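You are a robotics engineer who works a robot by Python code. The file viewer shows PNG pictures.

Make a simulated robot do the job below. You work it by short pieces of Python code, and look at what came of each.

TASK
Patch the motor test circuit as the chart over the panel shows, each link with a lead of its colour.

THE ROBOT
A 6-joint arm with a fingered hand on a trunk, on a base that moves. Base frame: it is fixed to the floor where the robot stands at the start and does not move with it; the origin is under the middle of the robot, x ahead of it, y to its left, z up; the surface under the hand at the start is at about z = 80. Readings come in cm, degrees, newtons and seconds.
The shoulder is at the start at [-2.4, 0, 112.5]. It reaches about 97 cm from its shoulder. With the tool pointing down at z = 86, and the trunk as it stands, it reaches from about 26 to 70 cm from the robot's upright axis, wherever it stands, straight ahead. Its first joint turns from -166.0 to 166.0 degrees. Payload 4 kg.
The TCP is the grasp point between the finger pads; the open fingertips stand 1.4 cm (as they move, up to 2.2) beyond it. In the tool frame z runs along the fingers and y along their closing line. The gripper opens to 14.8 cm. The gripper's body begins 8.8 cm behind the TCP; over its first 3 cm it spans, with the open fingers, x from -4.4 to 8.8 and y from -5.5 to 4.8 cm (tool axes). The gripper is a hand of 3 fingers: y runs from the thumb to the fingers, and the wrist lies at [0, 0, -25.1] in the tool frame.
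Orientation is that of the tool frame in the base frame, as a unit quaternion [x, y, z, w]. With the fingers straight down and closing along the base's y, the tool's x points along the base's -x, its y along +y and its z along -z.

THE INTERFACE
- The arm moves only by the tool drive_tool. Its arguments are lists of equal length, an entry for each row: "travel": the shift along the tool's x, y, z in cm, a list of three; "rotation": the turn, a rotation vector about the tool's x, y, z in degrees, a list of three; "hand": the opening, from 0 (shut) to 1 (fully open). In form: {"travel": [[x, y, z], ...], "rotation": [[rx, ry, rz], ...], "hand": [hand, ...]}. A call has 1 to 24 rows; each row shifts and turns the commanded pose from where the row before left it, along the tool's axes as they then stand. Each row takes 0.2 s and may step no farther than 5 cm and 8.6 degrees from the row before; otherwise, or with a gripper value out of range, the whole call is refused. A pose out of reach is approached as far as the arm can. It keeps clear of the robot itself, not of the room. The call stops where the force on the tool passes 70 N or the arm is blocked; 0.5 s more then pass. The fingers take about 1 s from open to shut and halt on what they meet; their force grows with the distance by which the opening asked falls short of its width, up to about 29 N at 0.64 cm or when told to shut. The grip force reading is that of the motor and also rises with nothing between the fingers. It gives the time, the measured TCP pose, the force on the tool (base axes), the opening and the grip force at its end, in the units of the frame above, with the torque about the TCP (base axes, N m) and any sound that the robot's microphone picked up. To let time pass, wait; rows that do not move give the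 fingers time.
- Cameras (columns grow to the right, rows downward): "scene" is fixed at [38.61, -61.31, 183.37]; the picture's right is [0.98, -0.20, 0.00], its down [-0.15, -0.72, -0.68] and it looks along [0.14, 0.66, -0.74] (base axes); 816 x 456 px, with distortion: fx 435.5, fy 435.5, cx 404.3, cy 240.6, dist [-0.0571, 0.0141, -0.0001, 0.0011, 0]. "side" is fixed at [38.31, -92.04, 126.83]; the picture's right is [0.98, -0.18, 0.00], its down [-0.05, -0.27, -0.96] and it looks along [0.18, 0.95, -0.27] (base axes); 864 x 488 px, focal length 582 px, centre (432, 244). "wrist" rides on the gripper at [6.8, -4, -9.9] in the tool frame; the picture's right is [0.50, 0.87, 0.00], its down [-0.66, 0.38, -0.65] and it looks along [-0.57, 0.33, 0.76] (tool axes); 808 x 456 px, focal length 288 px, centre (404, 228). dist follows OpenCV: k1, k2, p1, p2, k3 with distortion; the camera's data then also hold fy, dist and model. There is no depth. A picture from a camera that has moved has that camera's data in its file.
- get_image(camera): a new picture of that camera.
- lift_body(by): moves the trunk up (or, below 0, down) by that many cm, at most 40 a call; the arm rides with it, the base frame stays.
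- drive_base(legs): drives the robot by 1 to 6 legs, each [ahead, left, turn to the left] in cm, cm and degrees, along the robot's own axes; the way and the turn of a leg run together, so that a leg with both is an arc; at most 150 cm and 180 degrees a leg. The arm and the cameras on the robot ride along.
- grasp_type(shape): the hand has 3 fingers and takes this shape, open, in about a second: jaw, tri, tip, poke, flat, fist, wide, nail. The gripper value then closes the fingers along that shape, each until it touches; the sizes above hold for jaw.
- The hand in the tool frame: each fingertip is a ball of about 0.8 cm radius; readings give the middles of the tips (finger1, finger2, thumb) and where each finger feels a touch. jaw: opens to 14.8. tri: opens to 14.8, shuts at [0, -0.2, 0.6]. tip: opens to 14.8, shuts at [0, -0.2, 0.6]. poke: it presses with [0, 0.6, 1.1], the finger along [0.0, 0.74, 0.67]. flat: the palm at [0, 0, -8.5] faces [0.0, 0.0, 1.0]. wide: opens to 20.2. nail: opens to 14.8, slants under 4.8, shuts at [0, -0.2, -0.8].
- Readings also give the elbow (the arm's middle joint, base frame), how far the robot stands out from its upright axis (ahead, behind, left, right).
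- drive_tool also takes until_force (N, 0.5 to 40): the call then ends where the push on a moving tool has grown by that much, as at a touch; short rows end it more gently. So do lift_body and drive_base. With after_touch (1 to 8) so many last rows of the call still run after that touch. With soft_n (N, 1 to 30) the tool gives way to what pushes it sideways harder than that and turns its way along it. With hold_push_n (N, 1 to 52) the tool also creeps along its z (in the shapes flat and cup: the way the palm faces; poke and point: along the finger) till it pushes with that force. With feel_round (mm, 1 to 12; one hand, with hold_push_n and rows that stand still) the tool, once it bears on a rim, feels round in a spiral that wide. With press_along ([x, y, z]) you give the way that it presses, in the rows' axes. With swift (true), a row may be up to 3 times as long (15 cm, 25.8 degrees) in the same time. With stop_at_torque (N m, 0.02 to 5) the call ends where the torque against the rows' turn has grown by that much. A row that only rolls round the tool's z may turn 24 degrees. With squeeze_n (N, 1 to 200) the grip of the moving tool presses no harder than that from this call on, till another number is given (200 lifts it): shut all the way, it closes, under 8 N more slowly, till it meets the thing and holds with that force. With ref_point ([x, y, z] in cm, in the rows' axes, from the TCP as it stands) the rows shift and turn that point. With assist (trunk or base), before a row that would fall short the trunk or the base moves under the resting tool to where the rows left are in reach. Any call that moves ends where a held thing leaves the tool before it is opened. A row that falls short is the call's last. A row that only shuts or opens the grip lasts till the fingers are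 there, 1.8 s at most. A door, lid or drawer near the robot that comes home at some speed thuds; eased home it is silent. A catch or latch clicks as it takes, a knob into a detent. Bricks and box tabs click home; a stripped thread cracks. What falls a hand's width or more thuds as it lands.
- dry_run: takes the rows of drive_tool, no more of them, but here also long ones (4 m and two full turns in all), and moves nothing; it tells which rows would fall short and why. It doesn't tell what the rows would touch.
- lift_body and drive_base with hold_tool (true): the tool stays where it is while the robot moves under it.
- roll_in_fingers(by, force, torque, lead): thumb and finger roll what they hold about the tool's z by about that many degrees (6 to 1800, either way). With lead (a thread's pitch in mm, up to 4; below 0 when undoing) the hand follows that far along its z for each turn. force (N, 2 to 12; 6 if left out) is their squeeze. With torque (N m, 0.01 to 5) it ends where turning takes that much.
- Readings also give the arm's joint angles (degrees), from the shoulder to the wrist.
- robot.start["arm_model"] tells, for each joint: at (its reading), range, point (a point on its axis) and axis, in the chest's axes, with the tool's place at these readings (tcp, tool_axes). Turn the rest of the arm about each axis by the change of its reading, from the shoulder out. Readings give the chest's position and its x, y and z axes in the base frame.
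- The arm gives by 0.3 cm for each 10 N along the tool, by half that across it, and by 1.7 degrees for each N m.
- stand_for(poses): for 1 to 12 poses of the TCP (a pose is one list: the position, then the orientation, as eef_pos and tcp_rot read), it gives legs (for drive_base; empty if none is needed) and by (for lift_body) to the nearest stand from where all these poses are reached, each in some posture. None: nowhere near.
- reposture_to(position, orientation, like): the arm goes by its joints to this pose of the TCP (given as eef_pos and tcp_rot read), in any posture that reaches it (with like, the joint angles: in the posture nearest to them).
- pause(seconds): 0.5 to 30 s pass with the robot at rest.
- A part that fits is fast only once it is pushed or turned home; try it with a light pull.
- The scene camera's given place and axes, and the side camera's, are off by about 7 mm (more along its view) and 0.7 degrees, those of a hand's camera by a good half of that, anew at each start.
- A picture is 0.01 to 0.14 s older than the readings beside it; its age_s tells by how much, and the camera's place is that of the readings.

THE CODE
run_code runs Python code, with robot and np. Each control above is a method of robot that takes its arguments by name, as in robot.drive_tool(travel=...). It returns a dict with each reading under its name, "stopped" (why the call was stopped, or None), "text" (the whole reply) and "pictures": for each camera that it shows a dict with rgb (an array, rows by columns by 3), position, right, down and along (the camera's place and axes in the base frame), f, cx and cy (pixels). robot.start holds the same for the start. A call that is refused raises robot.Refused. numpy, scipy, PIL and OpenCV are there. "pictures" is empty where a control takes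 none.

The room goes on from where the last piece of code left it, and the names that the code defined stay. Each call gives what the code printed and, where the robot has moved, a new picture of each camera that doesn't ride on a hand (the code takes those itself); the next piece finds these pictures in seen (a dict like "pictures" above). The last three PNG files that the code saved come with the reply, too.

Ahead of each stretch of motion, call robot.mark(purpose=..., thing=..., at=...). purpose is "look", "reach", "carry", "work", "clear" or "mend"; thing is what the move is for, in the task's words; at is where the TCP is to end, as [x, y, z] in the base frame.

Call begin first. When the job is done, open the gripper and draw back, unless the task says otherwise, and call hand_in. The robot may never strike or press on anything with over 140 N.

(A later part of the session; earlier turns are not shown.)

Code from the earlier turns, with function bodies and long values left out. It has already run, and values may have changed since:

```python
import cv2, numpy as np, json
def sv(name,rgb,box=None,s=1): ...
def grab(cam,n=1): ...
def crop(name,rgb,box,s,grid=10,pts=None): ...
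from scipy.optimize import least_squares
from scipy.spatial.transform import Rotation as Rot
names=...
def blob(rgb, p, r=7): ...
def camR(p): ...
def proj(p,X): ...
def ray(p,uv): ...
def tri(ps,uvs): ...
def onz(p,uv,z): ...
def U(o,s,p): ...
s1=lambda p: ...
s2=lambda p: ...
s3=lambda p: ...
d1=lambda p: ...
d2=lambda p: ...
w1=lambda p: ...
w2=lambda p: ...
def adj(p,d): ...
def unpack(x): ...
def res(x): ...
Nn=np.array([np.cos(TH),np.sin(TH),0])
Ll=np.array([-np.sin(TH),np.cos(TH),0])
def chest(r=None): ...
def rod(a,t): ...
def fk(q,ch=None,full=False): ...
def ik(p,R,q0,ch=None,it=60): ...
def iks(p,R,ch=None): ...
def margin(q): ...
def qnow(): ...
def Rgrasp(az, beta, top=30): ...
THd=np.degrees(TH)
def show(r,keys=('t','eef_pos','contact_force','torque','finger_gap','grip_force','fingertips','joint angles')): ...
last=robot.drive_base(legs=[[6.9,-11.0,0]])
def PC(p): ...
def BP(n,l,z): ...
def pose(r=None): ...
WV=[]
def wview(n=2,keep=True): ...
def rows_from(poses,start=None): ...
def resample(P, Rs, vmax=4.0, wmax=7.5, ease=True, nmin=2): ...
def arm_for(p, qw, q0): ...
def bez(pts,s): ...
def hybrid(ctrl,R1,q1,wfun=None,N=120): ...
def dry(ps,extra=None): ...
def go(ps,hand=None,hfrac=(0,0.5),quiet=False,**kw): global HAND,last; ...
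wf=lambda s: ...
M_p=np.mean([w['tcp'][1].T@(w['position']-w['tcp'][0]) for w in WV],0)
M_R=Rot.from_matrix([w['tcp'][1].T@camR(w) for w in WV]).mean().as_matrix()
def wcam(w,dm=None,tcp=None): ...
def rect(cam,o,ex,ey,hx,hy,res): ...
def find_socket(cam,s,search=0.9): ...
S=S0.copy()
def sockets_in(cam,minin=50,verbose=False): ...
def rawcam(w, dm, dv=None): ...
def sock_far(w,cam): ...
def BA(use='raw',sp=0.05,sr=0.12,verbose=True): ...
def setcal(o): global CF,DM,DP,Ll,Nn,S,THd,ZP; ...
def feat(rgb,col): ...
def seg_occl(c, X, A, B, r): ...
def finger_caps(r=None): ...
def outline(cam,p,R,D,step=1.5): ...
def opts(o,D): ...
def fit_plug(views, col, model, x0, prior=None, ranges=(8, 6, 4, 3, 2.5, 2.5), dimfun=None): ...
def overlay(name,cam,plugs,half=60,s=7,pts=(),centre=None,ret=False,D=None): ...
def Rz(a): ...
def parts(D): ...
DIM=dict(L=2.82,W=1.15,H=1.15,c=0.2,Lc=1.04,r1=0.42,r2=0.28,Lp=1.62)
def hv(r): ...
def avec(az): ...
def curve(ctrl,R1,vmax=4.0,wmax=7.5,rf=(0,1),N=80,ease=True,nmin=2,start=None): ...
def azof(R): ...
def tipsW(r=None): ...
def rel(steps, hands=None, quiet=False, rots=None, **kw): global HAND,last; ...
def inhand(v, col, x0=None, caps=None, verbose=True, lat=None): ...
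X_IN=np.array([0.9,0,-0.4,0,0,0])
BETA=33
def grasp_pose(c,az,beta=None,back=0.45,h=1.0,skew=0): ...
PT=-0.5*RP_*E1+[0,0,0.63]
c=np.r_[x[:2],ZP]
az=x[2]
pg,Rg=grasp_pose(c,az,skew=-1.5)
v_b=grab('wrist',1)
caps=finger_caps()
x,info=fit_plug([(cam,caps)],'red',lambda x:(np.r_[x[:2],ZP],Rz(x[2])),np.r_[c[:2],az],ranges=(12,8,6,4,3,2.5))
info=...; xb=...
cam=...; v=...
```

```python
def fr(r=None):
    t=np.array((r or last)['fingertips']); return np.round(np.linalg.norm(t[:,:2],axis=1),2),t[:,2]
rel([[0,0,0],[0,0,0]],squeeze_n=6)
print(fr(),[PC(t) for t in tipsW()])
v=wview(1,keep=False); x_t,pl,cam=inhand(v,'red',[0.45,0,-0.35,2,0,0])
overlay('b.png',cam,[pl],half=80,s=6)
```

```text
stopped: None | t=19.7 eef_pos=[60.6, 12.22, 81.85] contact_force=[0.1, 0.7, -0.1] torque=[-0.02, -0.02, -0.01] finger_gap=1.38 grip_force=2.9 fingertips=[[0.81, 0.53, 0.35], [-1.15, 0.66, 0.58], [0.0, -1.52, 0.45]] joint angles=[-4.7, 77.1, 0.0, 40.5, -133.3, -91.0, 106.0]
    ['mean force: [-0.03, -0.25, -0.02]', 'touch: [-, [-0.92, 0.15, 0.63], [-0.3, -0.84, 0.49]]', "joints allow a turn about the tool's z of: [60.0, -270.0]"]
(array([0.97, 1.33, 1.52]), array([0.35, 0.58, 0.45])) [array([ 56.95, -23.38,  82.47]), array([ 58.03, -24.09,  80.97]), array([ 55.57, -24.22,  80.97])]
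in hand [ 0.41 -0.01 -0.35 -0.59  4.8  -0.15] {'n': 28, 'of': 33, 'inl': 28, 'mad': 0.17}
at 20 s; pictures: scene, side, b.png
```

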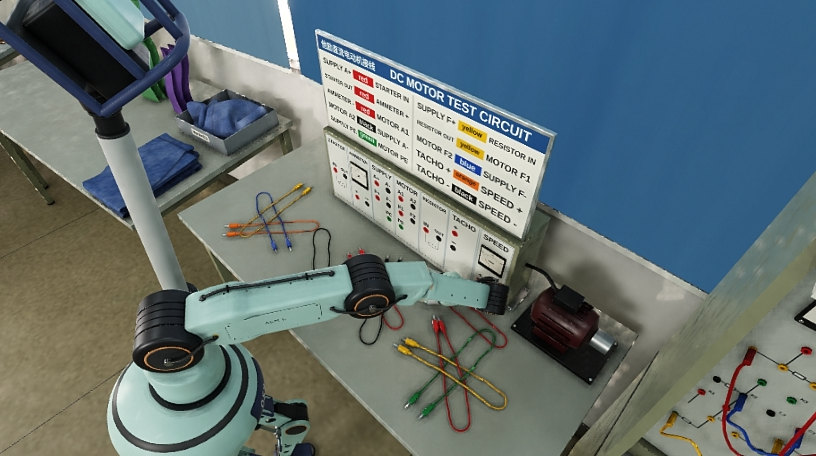

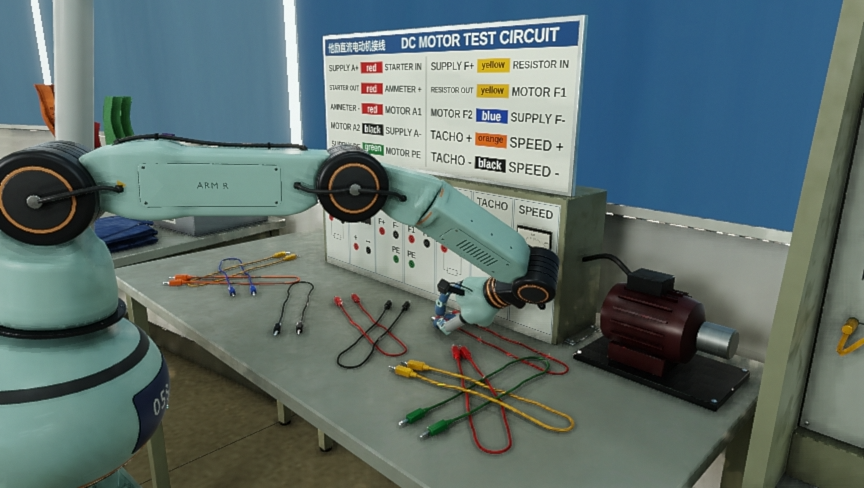

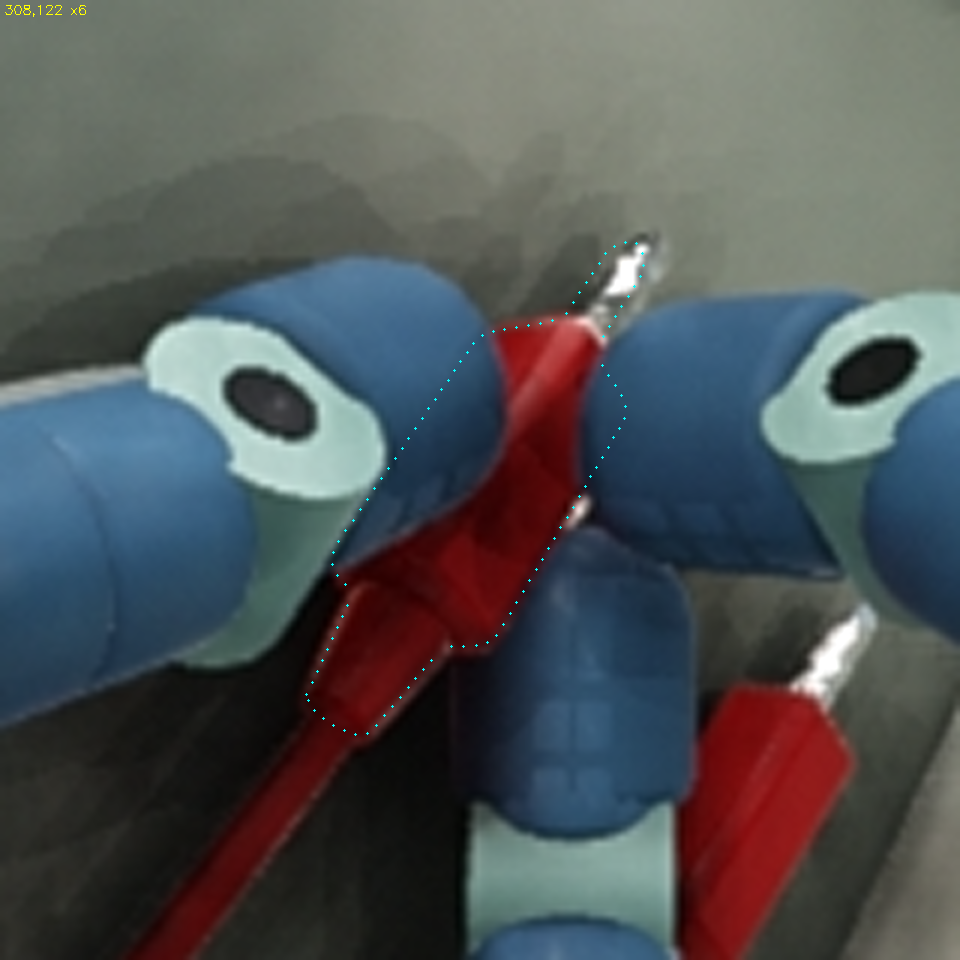

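```python
p,R=pose()
tgt=BP(52,-14,89)
robot.mark(purpose='carry',thing='red lead, first plug to AMMETER +',at=(S[names.index('AM+')]-2*Nn+[0,0,1.3]).tolist())
ps=[(p+[0,0,0.8],R)]; ps+=curve([p+[0,0,6],tgt],Rgrasp(THd+65,BETA),vmax=2.5,start=ps[0])
go(ps); print(fr())
v=wview(1); v['sock']=sockets_in(wcam(v),verbose=True)
x_h,pl,cam=inhand(v,'red',x_t)
overlay('b.png',cam,[pl],half=80,s=6); sv('a.png',v['rgb'],None,2)
```

```text
stopped: None | t=21.7 eef_pos=[50.66, 17.82, 88.97] contact_force=[0.5, 0.4, 0.4] torque=[0.02, 0.02, -0.02] finger_gap=1.43 grip_force=2.7 fingertips=[[0.93, 0.5, 0.4], [-1.16, 0.64, 0.64], [0.0, -1.39, 0.45]] joint angles=[-9.1, 45.3, 0.0, 101.7, -106.6, -59.6, 89.6]
    ['touch: [-, [-0.94, 0.18, 0.56], [-0.34, -0.93, 0.51]]', "joints allow a turn about the tool's z of: [80.0, -260.0]"]
(array([1.06, 1.32, 1.39]), array([0.4 , 0.64, 0.45]))
AM- [526.9  29.6] r 0.931 72 off l,z [-0.05  0.11]
A+ [697.4  21.2] r 0.96 72 off l,z [-0.02  0.08]
A- [693.7  86. ] r 0.949 72 off l,z [-0.01  0.07]
F+ [592.3  53.9] r 0.964 72 off l,z [-0.01  0.09]
F- [585.2 108.2] r 0.951 72 off l,z [-0.    0.08]
SPE [510.1 123.6] r 0.935 72 off l,z [0.01 0.09]
A1 [689.3 163. ] r 0.947 72 off l,z [-0.    0.06]
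A2 [684.8 242.3] r 0.951 72 off l,z [-0.    0.05]
F1 [577.  171.6] r 0.951 72 off l,z [0.01 0.07]
MPE [500.5 177.4] r 0.929 52 off l,z [0.02 0.08]
in hand [ 0.36 -0.02 -0.16 -0.22 -2.2   3.93] {'n': 28, 'of': 32, 'inl': 27, 'mad': 0.08}
at 22 s; pictures: scene, side, b.png, a.png
```

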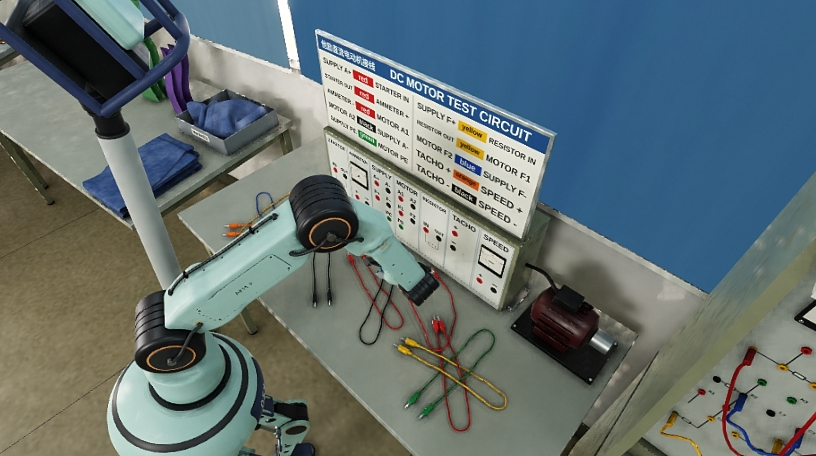

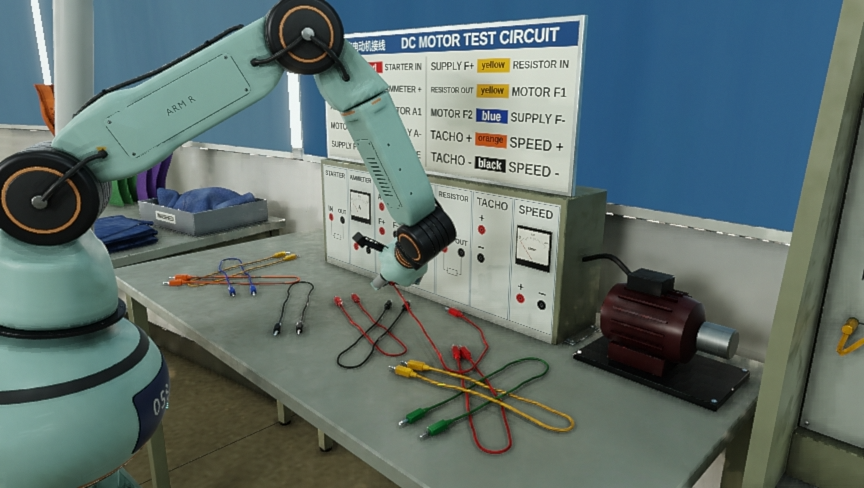

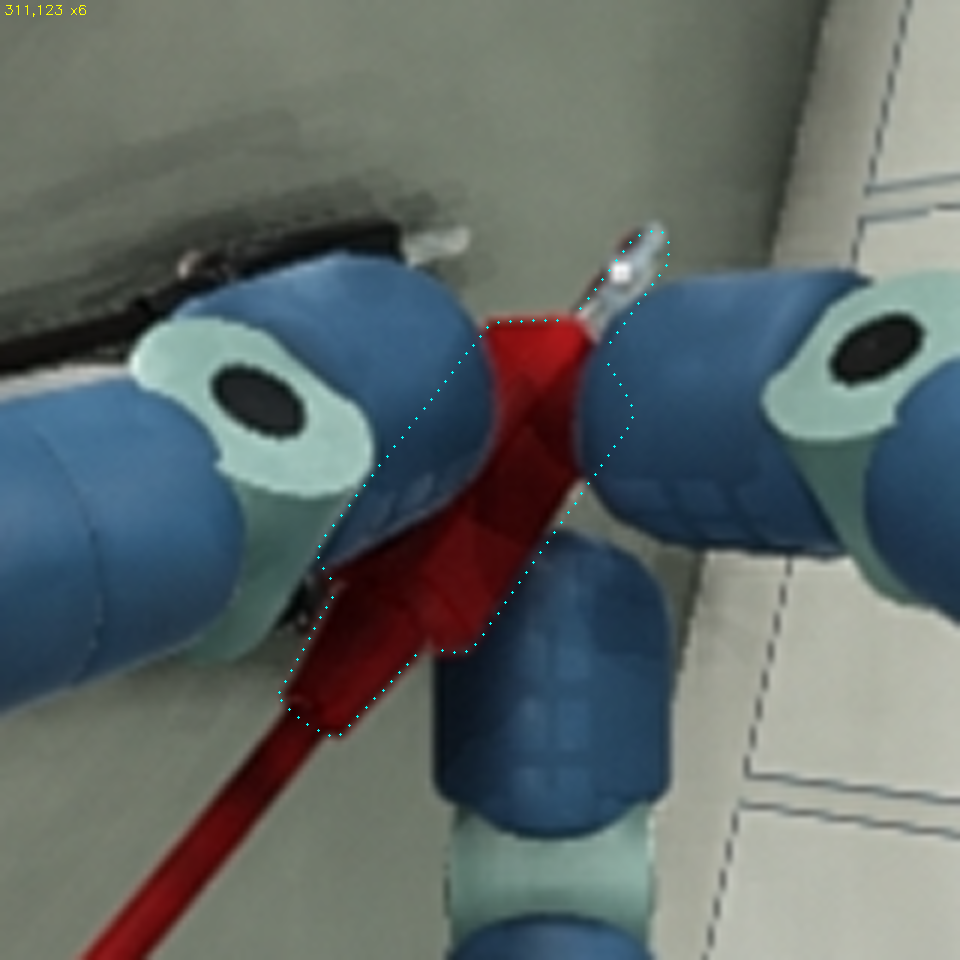

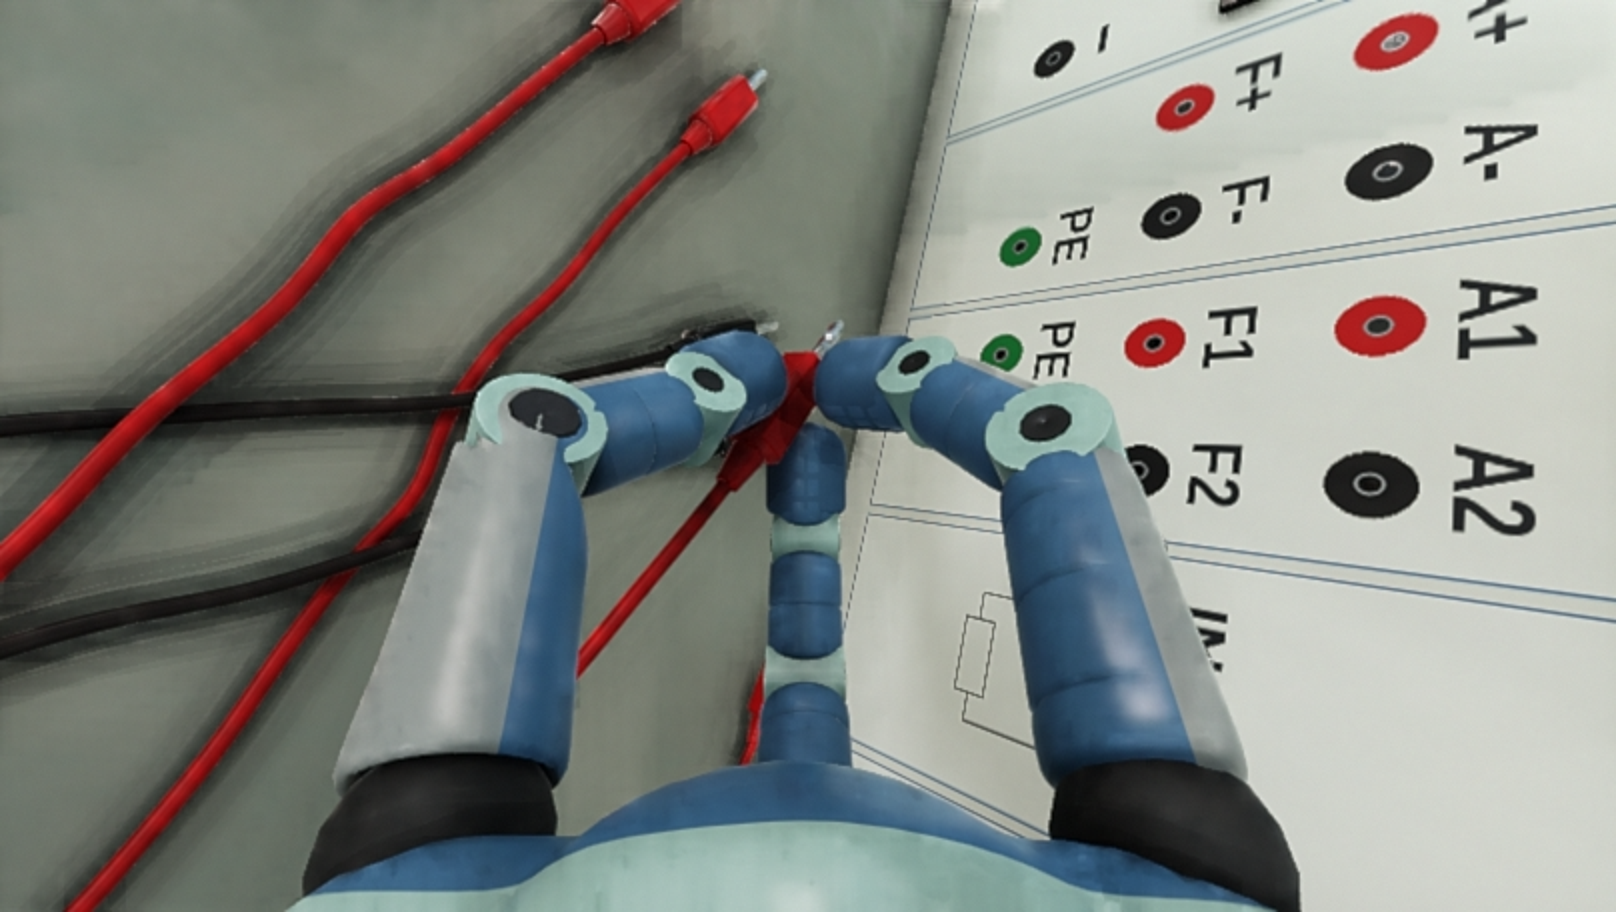

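```python
sd=grab('side',2); sc=grab('scene',2)
crop('a.png',sd['rgb'],(370,270,580,460),6)
crop('b.png',sc['rgb'],(380,255,520,440),6)
o1=BA('tcp'); o2=BA('raw')
```

```text
tcp cost 49.9 dm [-0.02  0.03 -0.43  0.14 -0.15 -0.19] +- [0.16 0.13 0.16 0.09 0.07 0.11]
 th 34.43 d,zt,rows [64.79 80.53 98.38 92.57 86.76] +- [0.2  0.16 0.16 0.16 0.16]
 cols [ 23.37  18.56  13.31   8.55   3.33  -1.48  -6.67 -11.5  -16.69 -21.51 -26.72 -36.73 -41.53] 0.1341840465510403
 dv rms [0.02 0.01 0.04 0.03 0.01 0.03]
raw cost 50.4 dm [ 0.07 -0.07 -0.45  0.16 -0.13 -0.29] +- [0.16 0.13 0.15 0.09 0.07 0.11]
 th 34.49 d,zt,rows [64.63 80.72 98.52 92.72 86.93] +- [0.2  0.16 0.16 0.16 0.16]
 cols [ 23.27  18.48  13.23   8.49   3.27  -1.53  -6.71 -11.52 -16.7  -21.5  -26.71 -36.69 -41.48] 0.1374164634396211
 dv rms [0.03 0.01 0.03 0.03 0.03 0.06]
at 22 s; pictures: a.png, b.png
```

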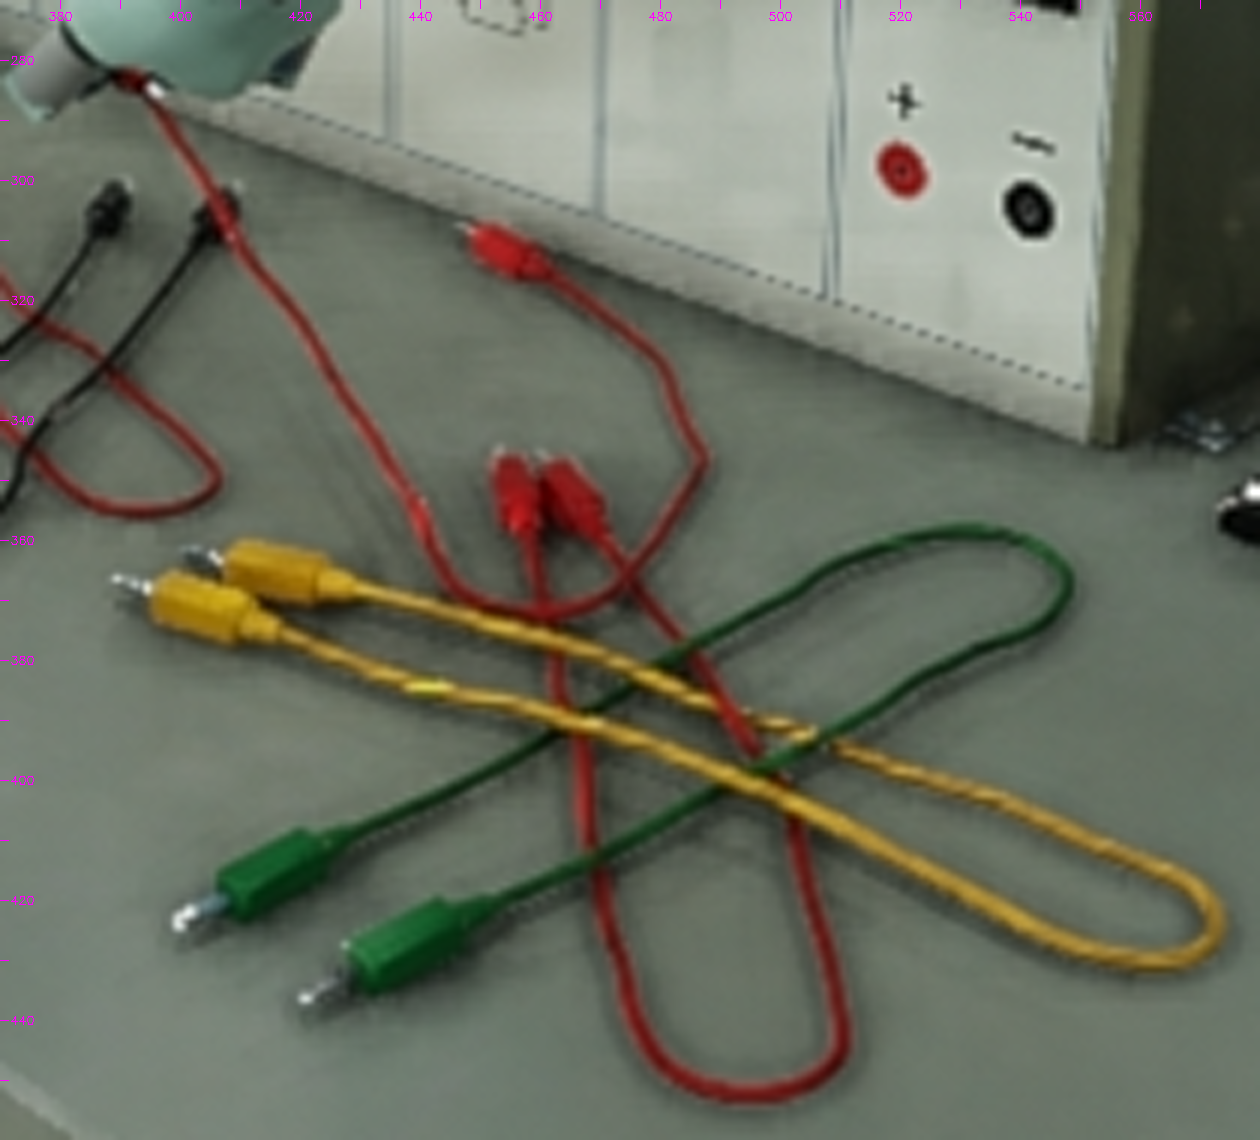

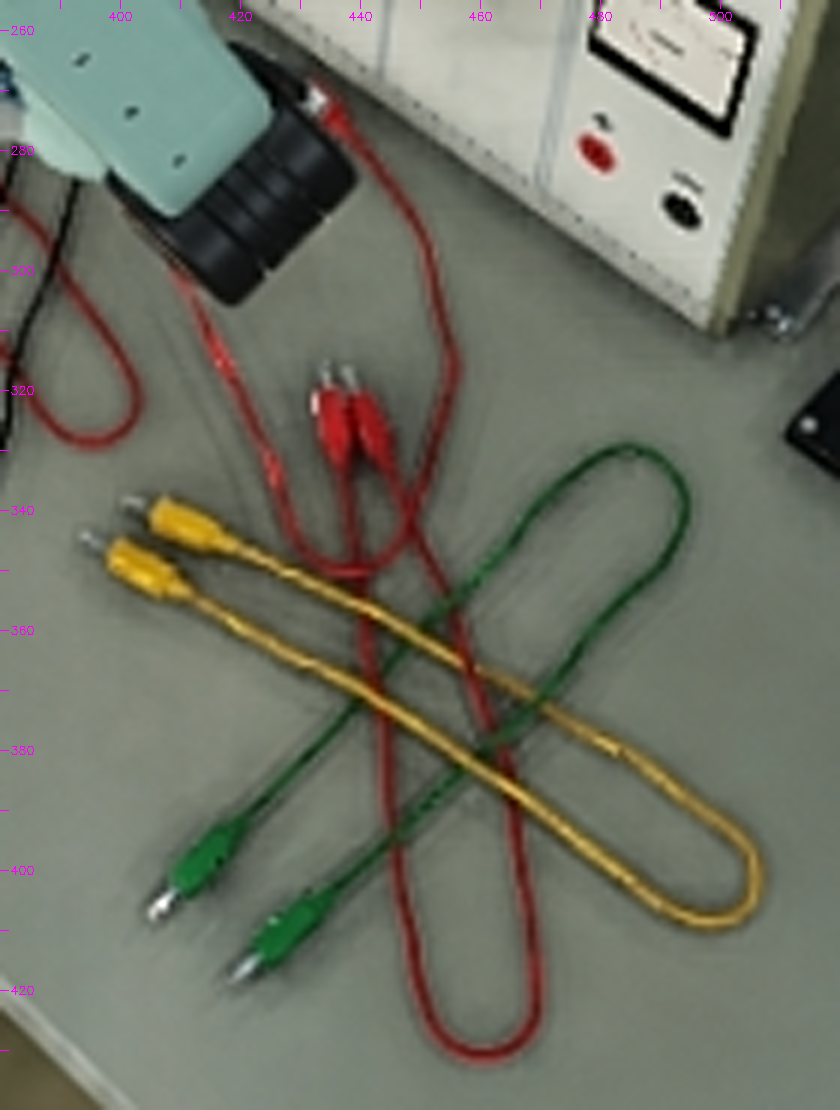

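```python
setcal(o1)
def sock(n): return S[names.index(n)]
TIP=DIM['L']/2+DIM['Lp']
def ins_pose(pl,n,d):
    # tool pose that puts the pin's tip d before the socket, the plug along the panel's normal, the hand upright
    pc,Rp=pl; a=Rp[:,0]
    R0=Rgrasp(THd,BETA); aw=R0@a; ax=np.cross(aw,Nn); R=Rot.from_rotvec(ax/np.linalg.norm(ax)*np.arcsin(np.linalg.norm(ax))).as_matrix()@R0
    return sock(n)-d*Nn-R@(pc+TIP*a),R
def check(ps,hand=None):
    q=qnow(); out=[]
    for p,R in ps:
        q,e=ik(p,R,q); out.append(np.r_[q,e,margin(q)])
    out=np.array(out); print('rows',len(ps),'end',out[-1,:6].round(),'max err',out[:,6].max().round(2),'min margin',out[:,7].min().round(),'min|j6|',np.abs(out[:,4]).min().round(),'max step',np.abs(np.diff(np.vstack([qnow(),out[:,:6]]),axis=0)).max().round())
    return out
pi_,Ri=ins_pose(pl,'AM+',1.0)
ps=curve([BP(48,4,92),pi_-5*Nn+[0,0,1],pi_],Ri,vmax=3.0,rf=(0,0.85)); o=check(ps)
if o[:,6].max()<0.1 and o[:,7].min()>3:
    go(ps); print(fr())
    v=wview(2); v['sock']=sockets_in(wcam(v),verbose=True)
    x_h,pl,cam=inhand(v,'red',x_h)
    overlay('b.png',cam,[pl],half=80,s=6); sv('a.png',v['rgb'],None,2)
```

```text
rows 13 end [-64.  49. 104.  46. -40.  33.] max err 0.02 min margin 19.0 min|j6| 40.0 max step 17.0
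stopped: None | t=24.9 eef_pos=[42.12, 44.95, 87.86] contact_force=[-0.2, 0.7, 0.4] torque=[-0.01, 0.0, 0.01] finger_gap=1.13 grip_force=3.2 fingertips=[[0.75, 0.42, 0.29], [-1.09, 0.77, 0.54], [0.01, -1.43, 0.64]] joint angles=[-63.5, 48.8, 0.0, 104.2, 45.7, -39.3, 33.3]
    ['touch: [-, [-0.9, 0.24, 0.62], [-0.27, -0.76, 0.65]]', "joints allow a turn about the tool's z of: [140.0, -200.0]"]
(array([0.86, 1.33, 1.43]), array([0.29, 0.54, 0.64]))
AM+ [431.4 154.1] r 0.977 50 off l,z [-0.45 -0.31]
A+ [724.8 304. ] r 0.988 72 off l,z [-0.8   0.02]
A- [713.4 348.9] r 0.979 72 off l,z [-0.94  0.01]
A1 [704.7 382.8] r 0.97 70 off l,z [-1.07 -0.01]
A2 [698.7 406.1] r 0.961 56 off l,z [-1.2  -0.02]
in hand [ 0.57 -0.19 -0.16  2.58 -7.38  2.56] {'n': 35, 'of': 39, 'inl': 35, 'mad': 0.2}
at 25 s; pictures: scene, side, b.png, a.png
```

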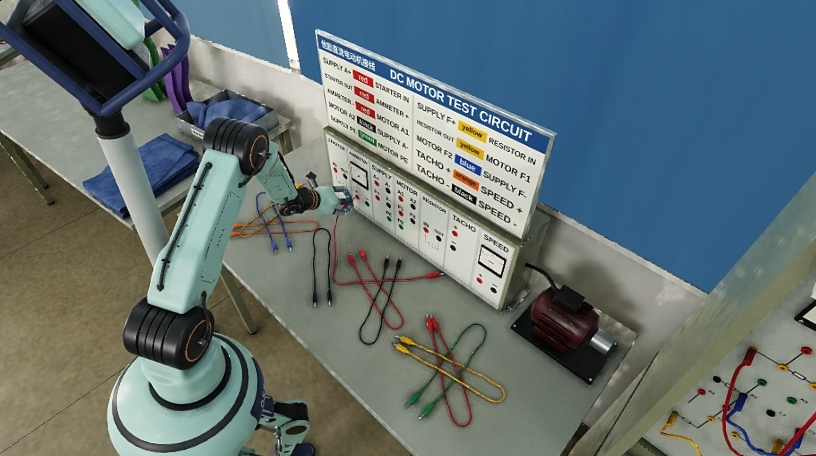

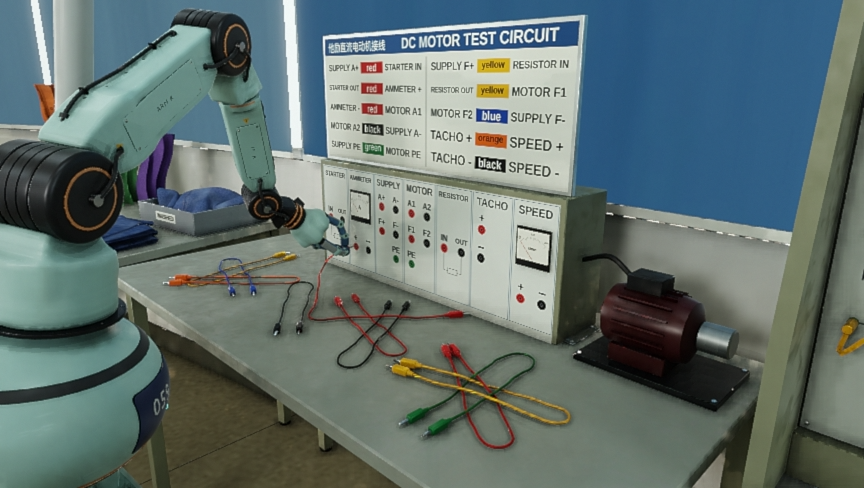

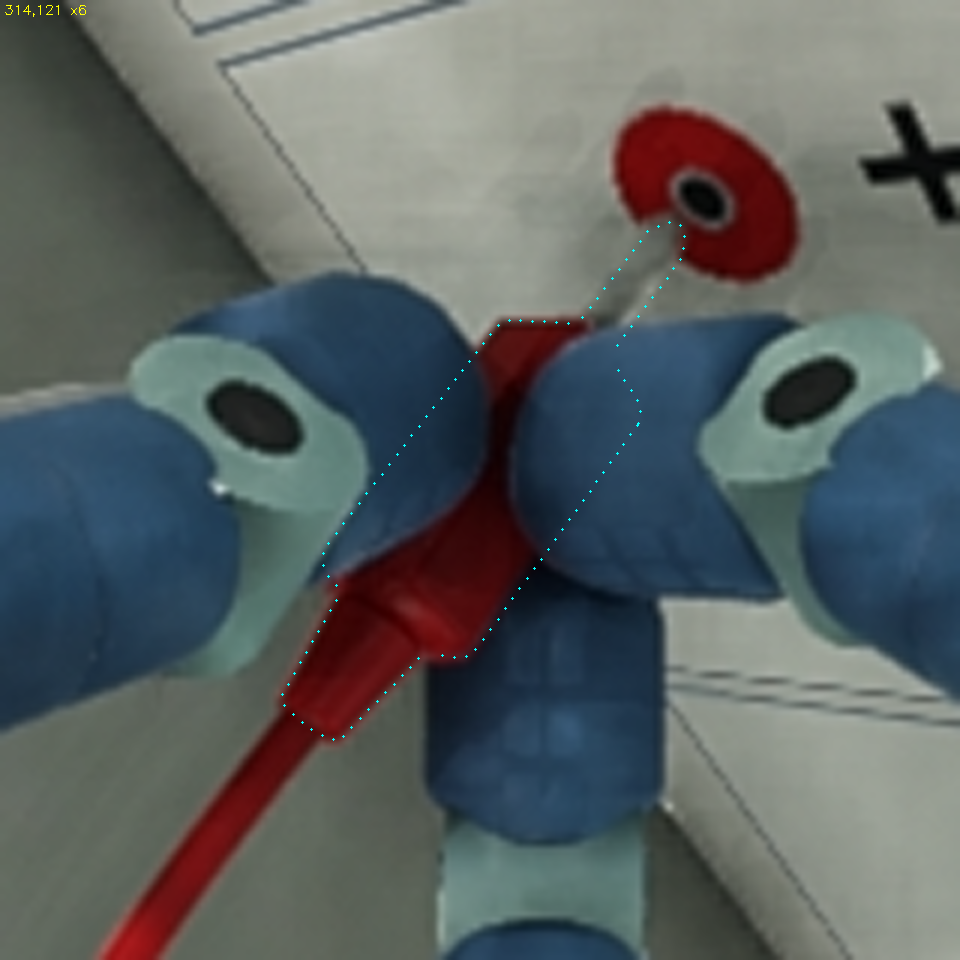

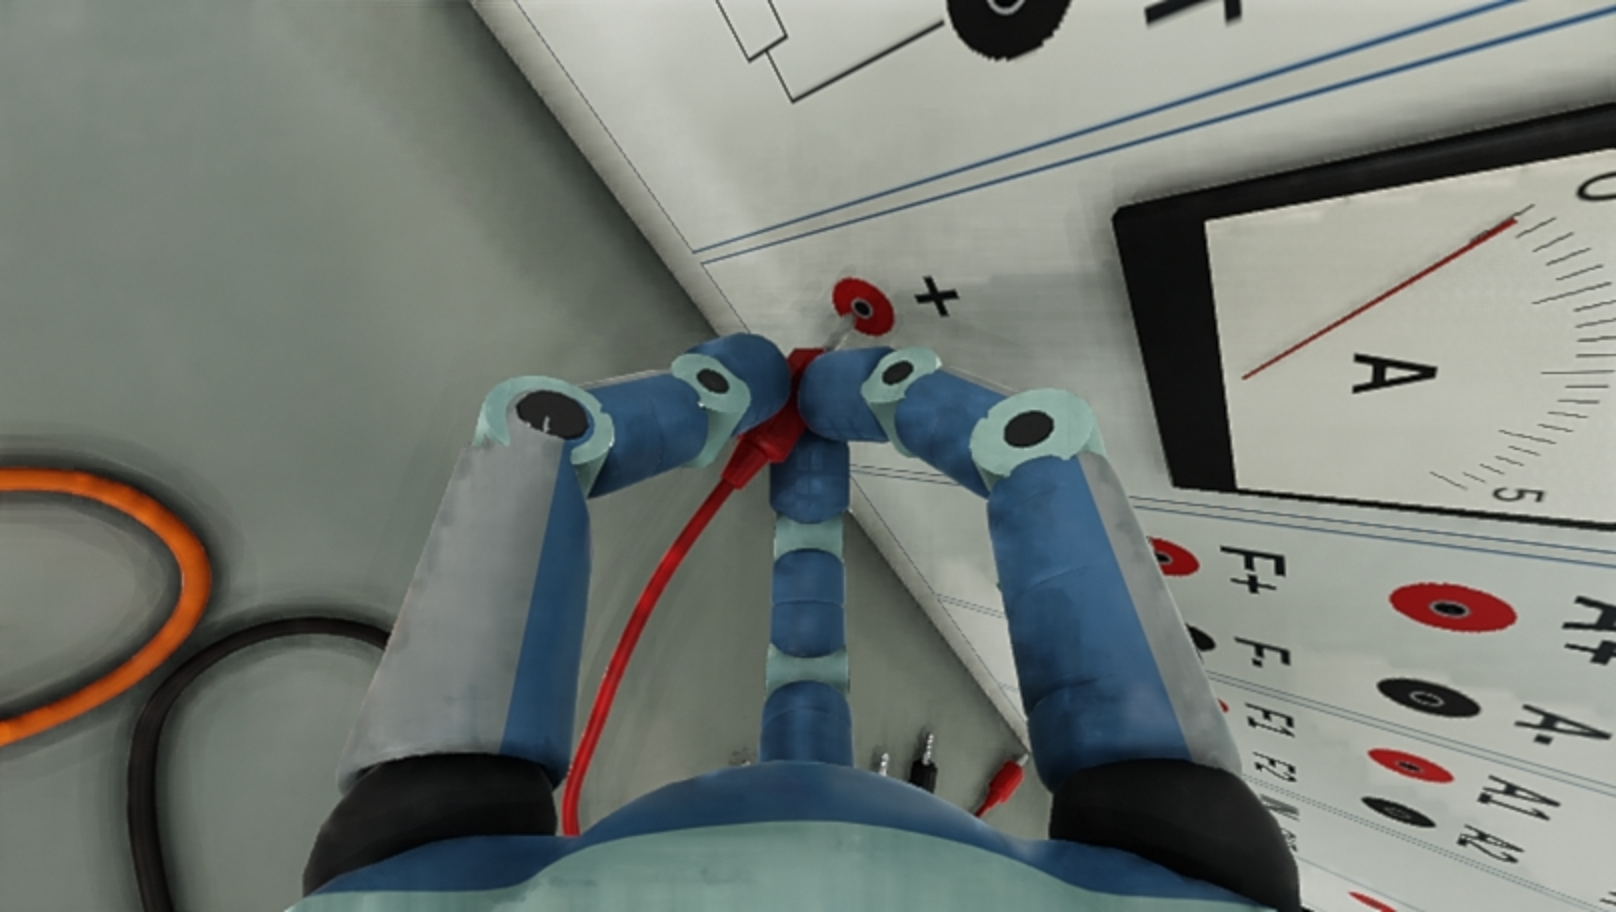

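```python
EXTRA=[lambda dm,S_,zt,n_,l_:(zt-80.58)/0.06]
def fused(w):
    # mean of the TCP reading and the pose implied by the picture's own camera data
    if 'fz' not in w:
        p1,R1=w['tcp']; R2=camR(w)@M_R.T; p2=w['position']-R2@M_p
        w['fz']=((p1+p2)/2,Rot.from_matrix([R1,R2]).mean().as_matrix())
    return w['fz']
o1=BA('tcp',sp=0.07); o2=BA('raw',sp=0.07)
D_=np.array([w['tcp'][1].T@(w['position']-w['tcp'][0]) for w in WV]); print(D_.mean(0),D_.std(0),len(WV))
```

```text
tcp cost 50.2 dm [ 0.11 -0.15 -0.46  0.17 -0.12 -0.31] +- [0.08 0.07 0.09 0.08 0.06 0.09]
 th 34.55 d,zt,rows [64.49 80.6  98.43 92.62 86.82] +- [0.07 0.06 0.07 0.07 0.07]
 cols [ 23.22  18.42  13.18   8.42   3.2   -1.6   -6.78 -11.6  -16.79 -21.6  -26.8  -36.8  -41.6 ] 0.1277322317654009
 dv rms [0.02 0.04 0.04 0.03 0.01 0.02]
raw cost 49.8 dm [ 0.02 -0.02 -0.34  0.18 -0.11 -0.32] +- [0.08 0.07 0.09 0.08 0.06 0.09]
 th 34.54 d,zt,rows [64.7  80.59 98.41 92.61 86.81] +- [0.06 0.06 0.07 0.07 0.07]
 cols [ 23.29  18.49  13.25   8.5    3.28  -1.52  -6.7  -11.52 -16.7  -21.5  -26.7  -36.69 -41.48] 0.12729884836616162
 dv rms [0.04 0.02 0.04 0.03 0.02 0.04]
[ 6.92 -3.88 -9.98] [0.09 0.11 0.08] 10
at 25 s; pictures: none, as the robot has not moved
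```

```python
M_p=np.array([6.84,-3.95,-9.92])
for w_ in WV: w_.pop('fz',None); w_.setdefault('tcp_read',w_['tcp']); w_['tcp']=w_['tcp_read']; w_['tcp']=fused(w_)
def wview(n=1,keep=True):
    p=grab('wrist',n); p['tcp']=p['tcp_read']=pose(); p['tcp']=fused(p)
    if keep: WV.append(p)
    return p
o1=BA('tcp',sp=0.06,sr=0.08); setcal(o1); ZT=80.0
def refine_view(v,sp=0.07,sr=0.1):
    # true TCP pose of this view, from the sockets that it shows
    p,R=v['tcp']; I=list(v['sock'])
    mk=lambda d:(p+d[:3],Rot.from_rotvec(np.radians(d[3:])).as_matrix()@R)
    if not I: return p,R
    f=lambda d:np.r_[d[:3]/sp,d[3:]/sr,((proj(wcam(v,tcp=mk(d)),S[I])-np.array([v['sock'][i] for i in I]))/0.3).ravel()]
    s=least_squares(f,np.zeros(6),loss='soft_l1'); print('view shift',s.x,'res px',np.abs(s.fun[6:]).max().round(1)*0.3)
    return mk(s.x)
v['sock']=sockets_in(wcam(v),minin=42,verbose=True)
tp=refine_view(v)
def inhand(v,col,x0=None,verbose=True,lat=0.0,slat=0.03,tip=None):
    cam=wcam(v,tcp=(np.zeros(3),np.eye(3)))
    fake=dict(eef_pos=[0,0,0],tcp_rot=[0,0,0,1],fingertips=last['fingertips']); caps=finger_caps(fake)
    G=Rgrasp(0,BETA).T
    def model(x): return PT+G@x[:3], G@Rot.from_euler('ZYX',x[3:6],degrees=True).as_matrix()
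    x0=np.array(X_IN if x0 is None else x0,float); xp=x0.copy(); xp[1]=lat; xp[5]=0; xp[3]=0
    def pr(x):
        r=(x-xp)/np.array([1,slat,0.4,3,15,4])*0.5
        if tip is not None:
            p,R=model(x); r=np.r_[r,(proj(cam,p+R[:,0]*(TIP-0.15))[0]-tip)*2]
        return r
    x,info=fit_plug([(cam,caps)],col,model,x0,prior=pr,ranges=(7,5,4,3,2.5,2.5))
    if verbose: print('in hand',x,info)
    return x,model(x),cam
for sl,la in ((0.005,0),(0.005,-0.15),(0.3,0)):
    x_h2,pl,cam=inhand(v,'red',x_h,slat=sl,lat=la)
    tipw=tp[0]+tp[1]@(pl[0]+TIP*pl[1][:,0]); print('tip - socket (n,l,z)',PC(tipw-sock('AM+')),'axis',PC(tp[1]@pl[1][:,0]))
x_h2,pl,cam=inhand(v,'red',x_h,slat=0.005)
overlay('b.png',cam,[pl],half=35,s=14,centre=(420,165),pts=[tp[1].T@(sock('AM+')-tp[0])])
sd=grab('side',2); crop('a.png',sd['rgb'],(305,220,375,270),14)
```

```text
tcp cost 48.2 dm [ 0.07 -0.07 -0.43  0.17 -0.12 -0.32] +- [0.08 0.06 0.08 0.07 0.05 0.08]
 th 34.55 d,zt,rows [64.59 80.6  98.43 92.62 86.82] +- [0.06 0.06 0.07 0.07 0.07]
 cols [ 23.25  18.46  13.21   8.46   3.24  -1.56  -6.74 -11.55 -16.73 -21.54 -26.74 -36.73 -41.52] 0.12129756192383218
 dv rms [0.02 0.02 0.02 0.01 0.01 0.02]
AM+ [431.4 154.1] r 0.95 51 off l,z [-0.02 -0.03]
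A+ [724.8 304. ] r 0.958 72 off l,z [-0.04 -0.02]
A- [713.4 349. ] r 0.952 72 off l,z [-0.04 -0.02]
A1 [704.6 382.8] r 0.942 71 off l,z [-0.03 -0.03]
A2 [698.7 406.1] r 0.932 64 off l,z [-0.04 -0.02]
view shift [ 0.01  0.02  0.01 -0.03 -0.01 -0.02] res px 0.09
in hand [ 0.57 -0.   -0.09  2.35 -7.59  0.09] {'n': 32, 'of': 36, 'inl': 29, 'mad': 0.09}
tip - socket (n,l,z) [-0.7   0.18  0.25] axis [1.   0.04 0.09]
in hand [  0.72  -0.15  -0.34   6.22 -11.93  -4.98] {'n': 30, 'of': 34, 'inl': 30, 'mad': 0.11}
tip - socket (n,l,z) [-0.6   0.23  0.22] axis [0.98 0.11 0.16]
in hand [ 0.6  -0.04 -0.16  3.91 -9.86 -1.07] {'n': 32, 'of': 36, 'inl': 32, 'mad': 0.13}
tip - socket (n,l,z) [-0.69  0.22  0.3 ] axis [0.99 0.07 0.13]
in hand [ 0.57 -0.   -0.09  2.35 -7.59  0.09] {'n': 32, 'of': 36, 'inl': 29, 'mad': 0.09}
at 25 s; pictures: b.png, a.png
```

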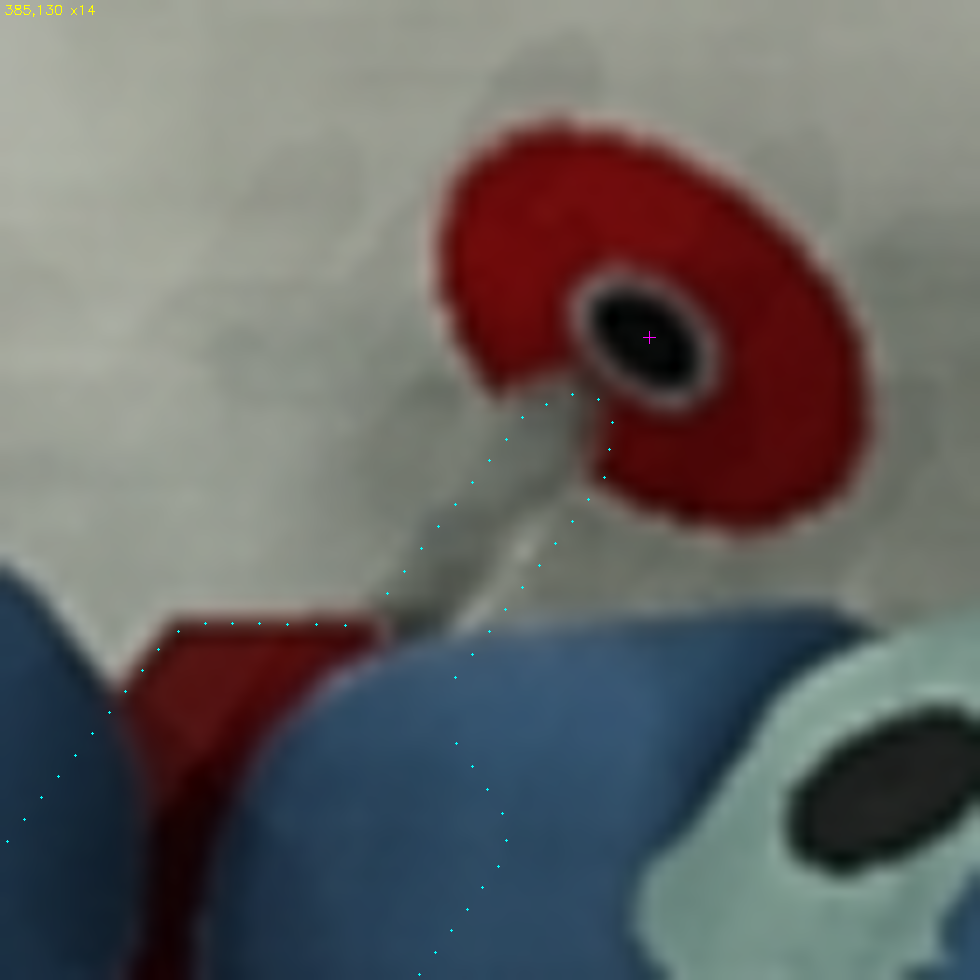

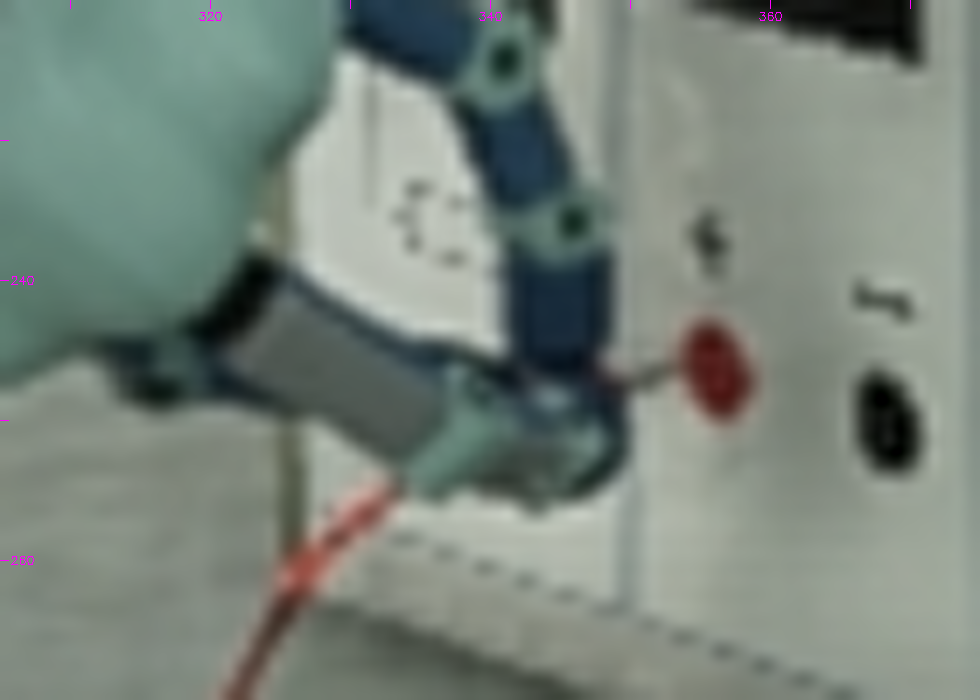

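```python
# plug sizes again, from the close views on the table with the better calibration
keys=['L','W','H','Lc','r1','r2']; acc=[]
for k,(cx,cy,a0,tips) in {4:(60.4,12.8,120,[[1.84,0.99,0.6],[-1.82,0.99,0.59],[-0.02,-2.12,0.58]]),7:(60.4,12.5,128,[[1.7,0.96,0.57],[-1.66,1.01,0.57],[0.03,-1.98,0.51]])}.items():
    w_=WV[k]; fk_=dict(eef_pos=w_['tcp'][0],tcp_rot=Rot.from_matrix(w_['tcp'][1]).as_quat(),fingertips=tips)
    cam_=wcam(w_); cp_=finger_caps(fk_); df=lambda x:{**DIM,**dict(zip(keys,x[3:]))}
    x,info=fit_plug([(cam_,cp_)],'red',lambda x:(np.r_[x[:2],ZP],Rz(x[2])),[cx,cy,a0])
    x2,info=fit_plug([(cam_,cp_)],'red',lambda x:(np.r_[x[:2],ZP],Rz(x[2])),np.r_[x,[DIM[k] for k in keys]],prior=lambda x:np.r_[(x[3:]-[DIM[k] for k in keys])/0.15,(x[4]-x[5])/0.01],dimfun=df,ranges=(4,3,2.5,2.5))
    tip={4:(311+708/6,115+240/6),7:(310+578/6,120+240/6)}[k]
    T=onz(cam_,tip,ZP); print(k,x2,info,'tip along,across',Rz(x2[2]).T@(T-np.r_[x2[:2],ZP])); acc.append(x2[3:])
```

```text
4 [ 60.24  12.77 120.3    2.81   1.1    1.1    1.01   0.39   0.26] {'n': 89, 'of': 94, 'inl': 89, 'mad': 0.11} tip along,across [ 3.16 -0.07  0.  ]
7 [ 60.26  12.51 127.87   2.78   1.13   1.13   1.05   0.41   0.25] {'n': 65, 'of': 68, 'inl': 65, 'mad': 0.12} tip along,across [ 3.15 -0.07  0.  ]
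at 25 s; pictures: none, as the robot has not moved
```

```python
DIM=dict(L=2.8,W=1.12,H=1.12,c=0.2,Lc=1.03,r1=0.4,r2=0.26,Lp=1.72); TIP=3.12
def inhand(v,col,x0=None,verbose=True,lat=0.0,slat=0.03,tip=None,syaw=3):
    cam=wcam(v,tcp=(np.zeros(3),np.eye(3)))
    fake=dict(eef_pos=[0,0,0],tcp_rot=[0,0,0,1],fingertips=last['fingertips']); caps=finger_caps(fake)
    G=Rgrasp(0,BETA).T
    def model(x): return PT+G@x[:3], G@Rot.from_euler('ZYX',x[3:6],degrees=True).as_matrix()
    x0=np.array(X_IN if x0 is None else x0,float); xp=x0.copy(); xp[1]=lat; xp[5]=0; xp[3]=0
    def pr(x):
        r=(x-xp)/np.array([1,slat,0.4,syaw,15,4])*0.5
        if tip is not None:
            p,R=model(x); r=np.r_[r,np.repeat((proj(cam,p+R[:,0]*(TIP+0.03))[0]-tip)*0.8,5)]
        return r
    x,info=fit_plug([(cam,caps)],col,model,x0,prior=pr,ranges=(7,5,4,3,2.5,2.5))
    if verbose: print('in hand',x,info)
    return x,model(x),cam
for sl,la,tip in ((0.005,0,None),(0.005,0,(426.8,157.0)),(0.005,-0.15,(426.8,157.0)),(0.3,0,(426.8,157.0))):
    x_h2,pl,cam=inhand(v,'red',x_h,slat=sl,lat=la,tip=tip)
    tipw=tp[0]+tp[1]@(pl[0]+TIP*pl[1][:,0]); print('tip - socket (n,l,z)',PC(tipw-sock('AM+')),'axis',PC(tp[1]@pl[1][:,0]))
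x_h2,pl,cam=inhand(v,'red',x_h,slat=0.02,tip=(426.8,157.0))
overlay('b.png',cam,[pl],half=60,s=8,centre=(395,195),pts=[tp[1].T@(sock('AM+')-tp[0])])
cs=dict(CF['side']); cs['rgb']=sd['rgb']
overlay('a.png',cs,[(tp[0]+tp[1]@pl[0],tp[1]@pl[1])],half=22,s=20,pts=[sock('AM+')])
```

```text
in hand [  0.55   0.    -0.1    5.37 -11.26  -1.45] {'n': 34, 'of': 38, 'inl': 34, 'mad': 0.11}
tip - socket (n,l,z) [-0.67  0.34  0.45] axis [0.98 0.1  0.15]
in hand [ 0.56  0.   -0.14  3.75 -7.52 -0.71] {'n': 33, 'of': 36, 'inl': 32, 'mad': 0.12}
tip - socket (n,l,z) [-0.63  0.26  0.2 ] axis [0.99 0.07 0.09]
in hand [ 0.69 -0.15 -0.36  5.32 -9.65 -0.17] {'n': 30, 'of': 34, 'inl': 28, 'mad': 0.26}
tip - socket (n,l,z) [-0.52  0.19  0.09] axis [0.99 0.1  0.12]
in hand [ 0.48  0.08 -0.02  2.96 -6.48  0.83] {'n': 38, 'of': 42, 'inl': 38, 'mad': 0.09}
tip - socket (n,l,z) [-0.69  0.3   0.27] axis [1.   0.06 0.07]
in hand [ 0.55  0.01 -0.13  3.68 -7.42 -0.01] {'n': 33, 'of': 36, 'inl': 33, 'mad': 0.12}
at 25 s; pictures: b.png, a.png
```

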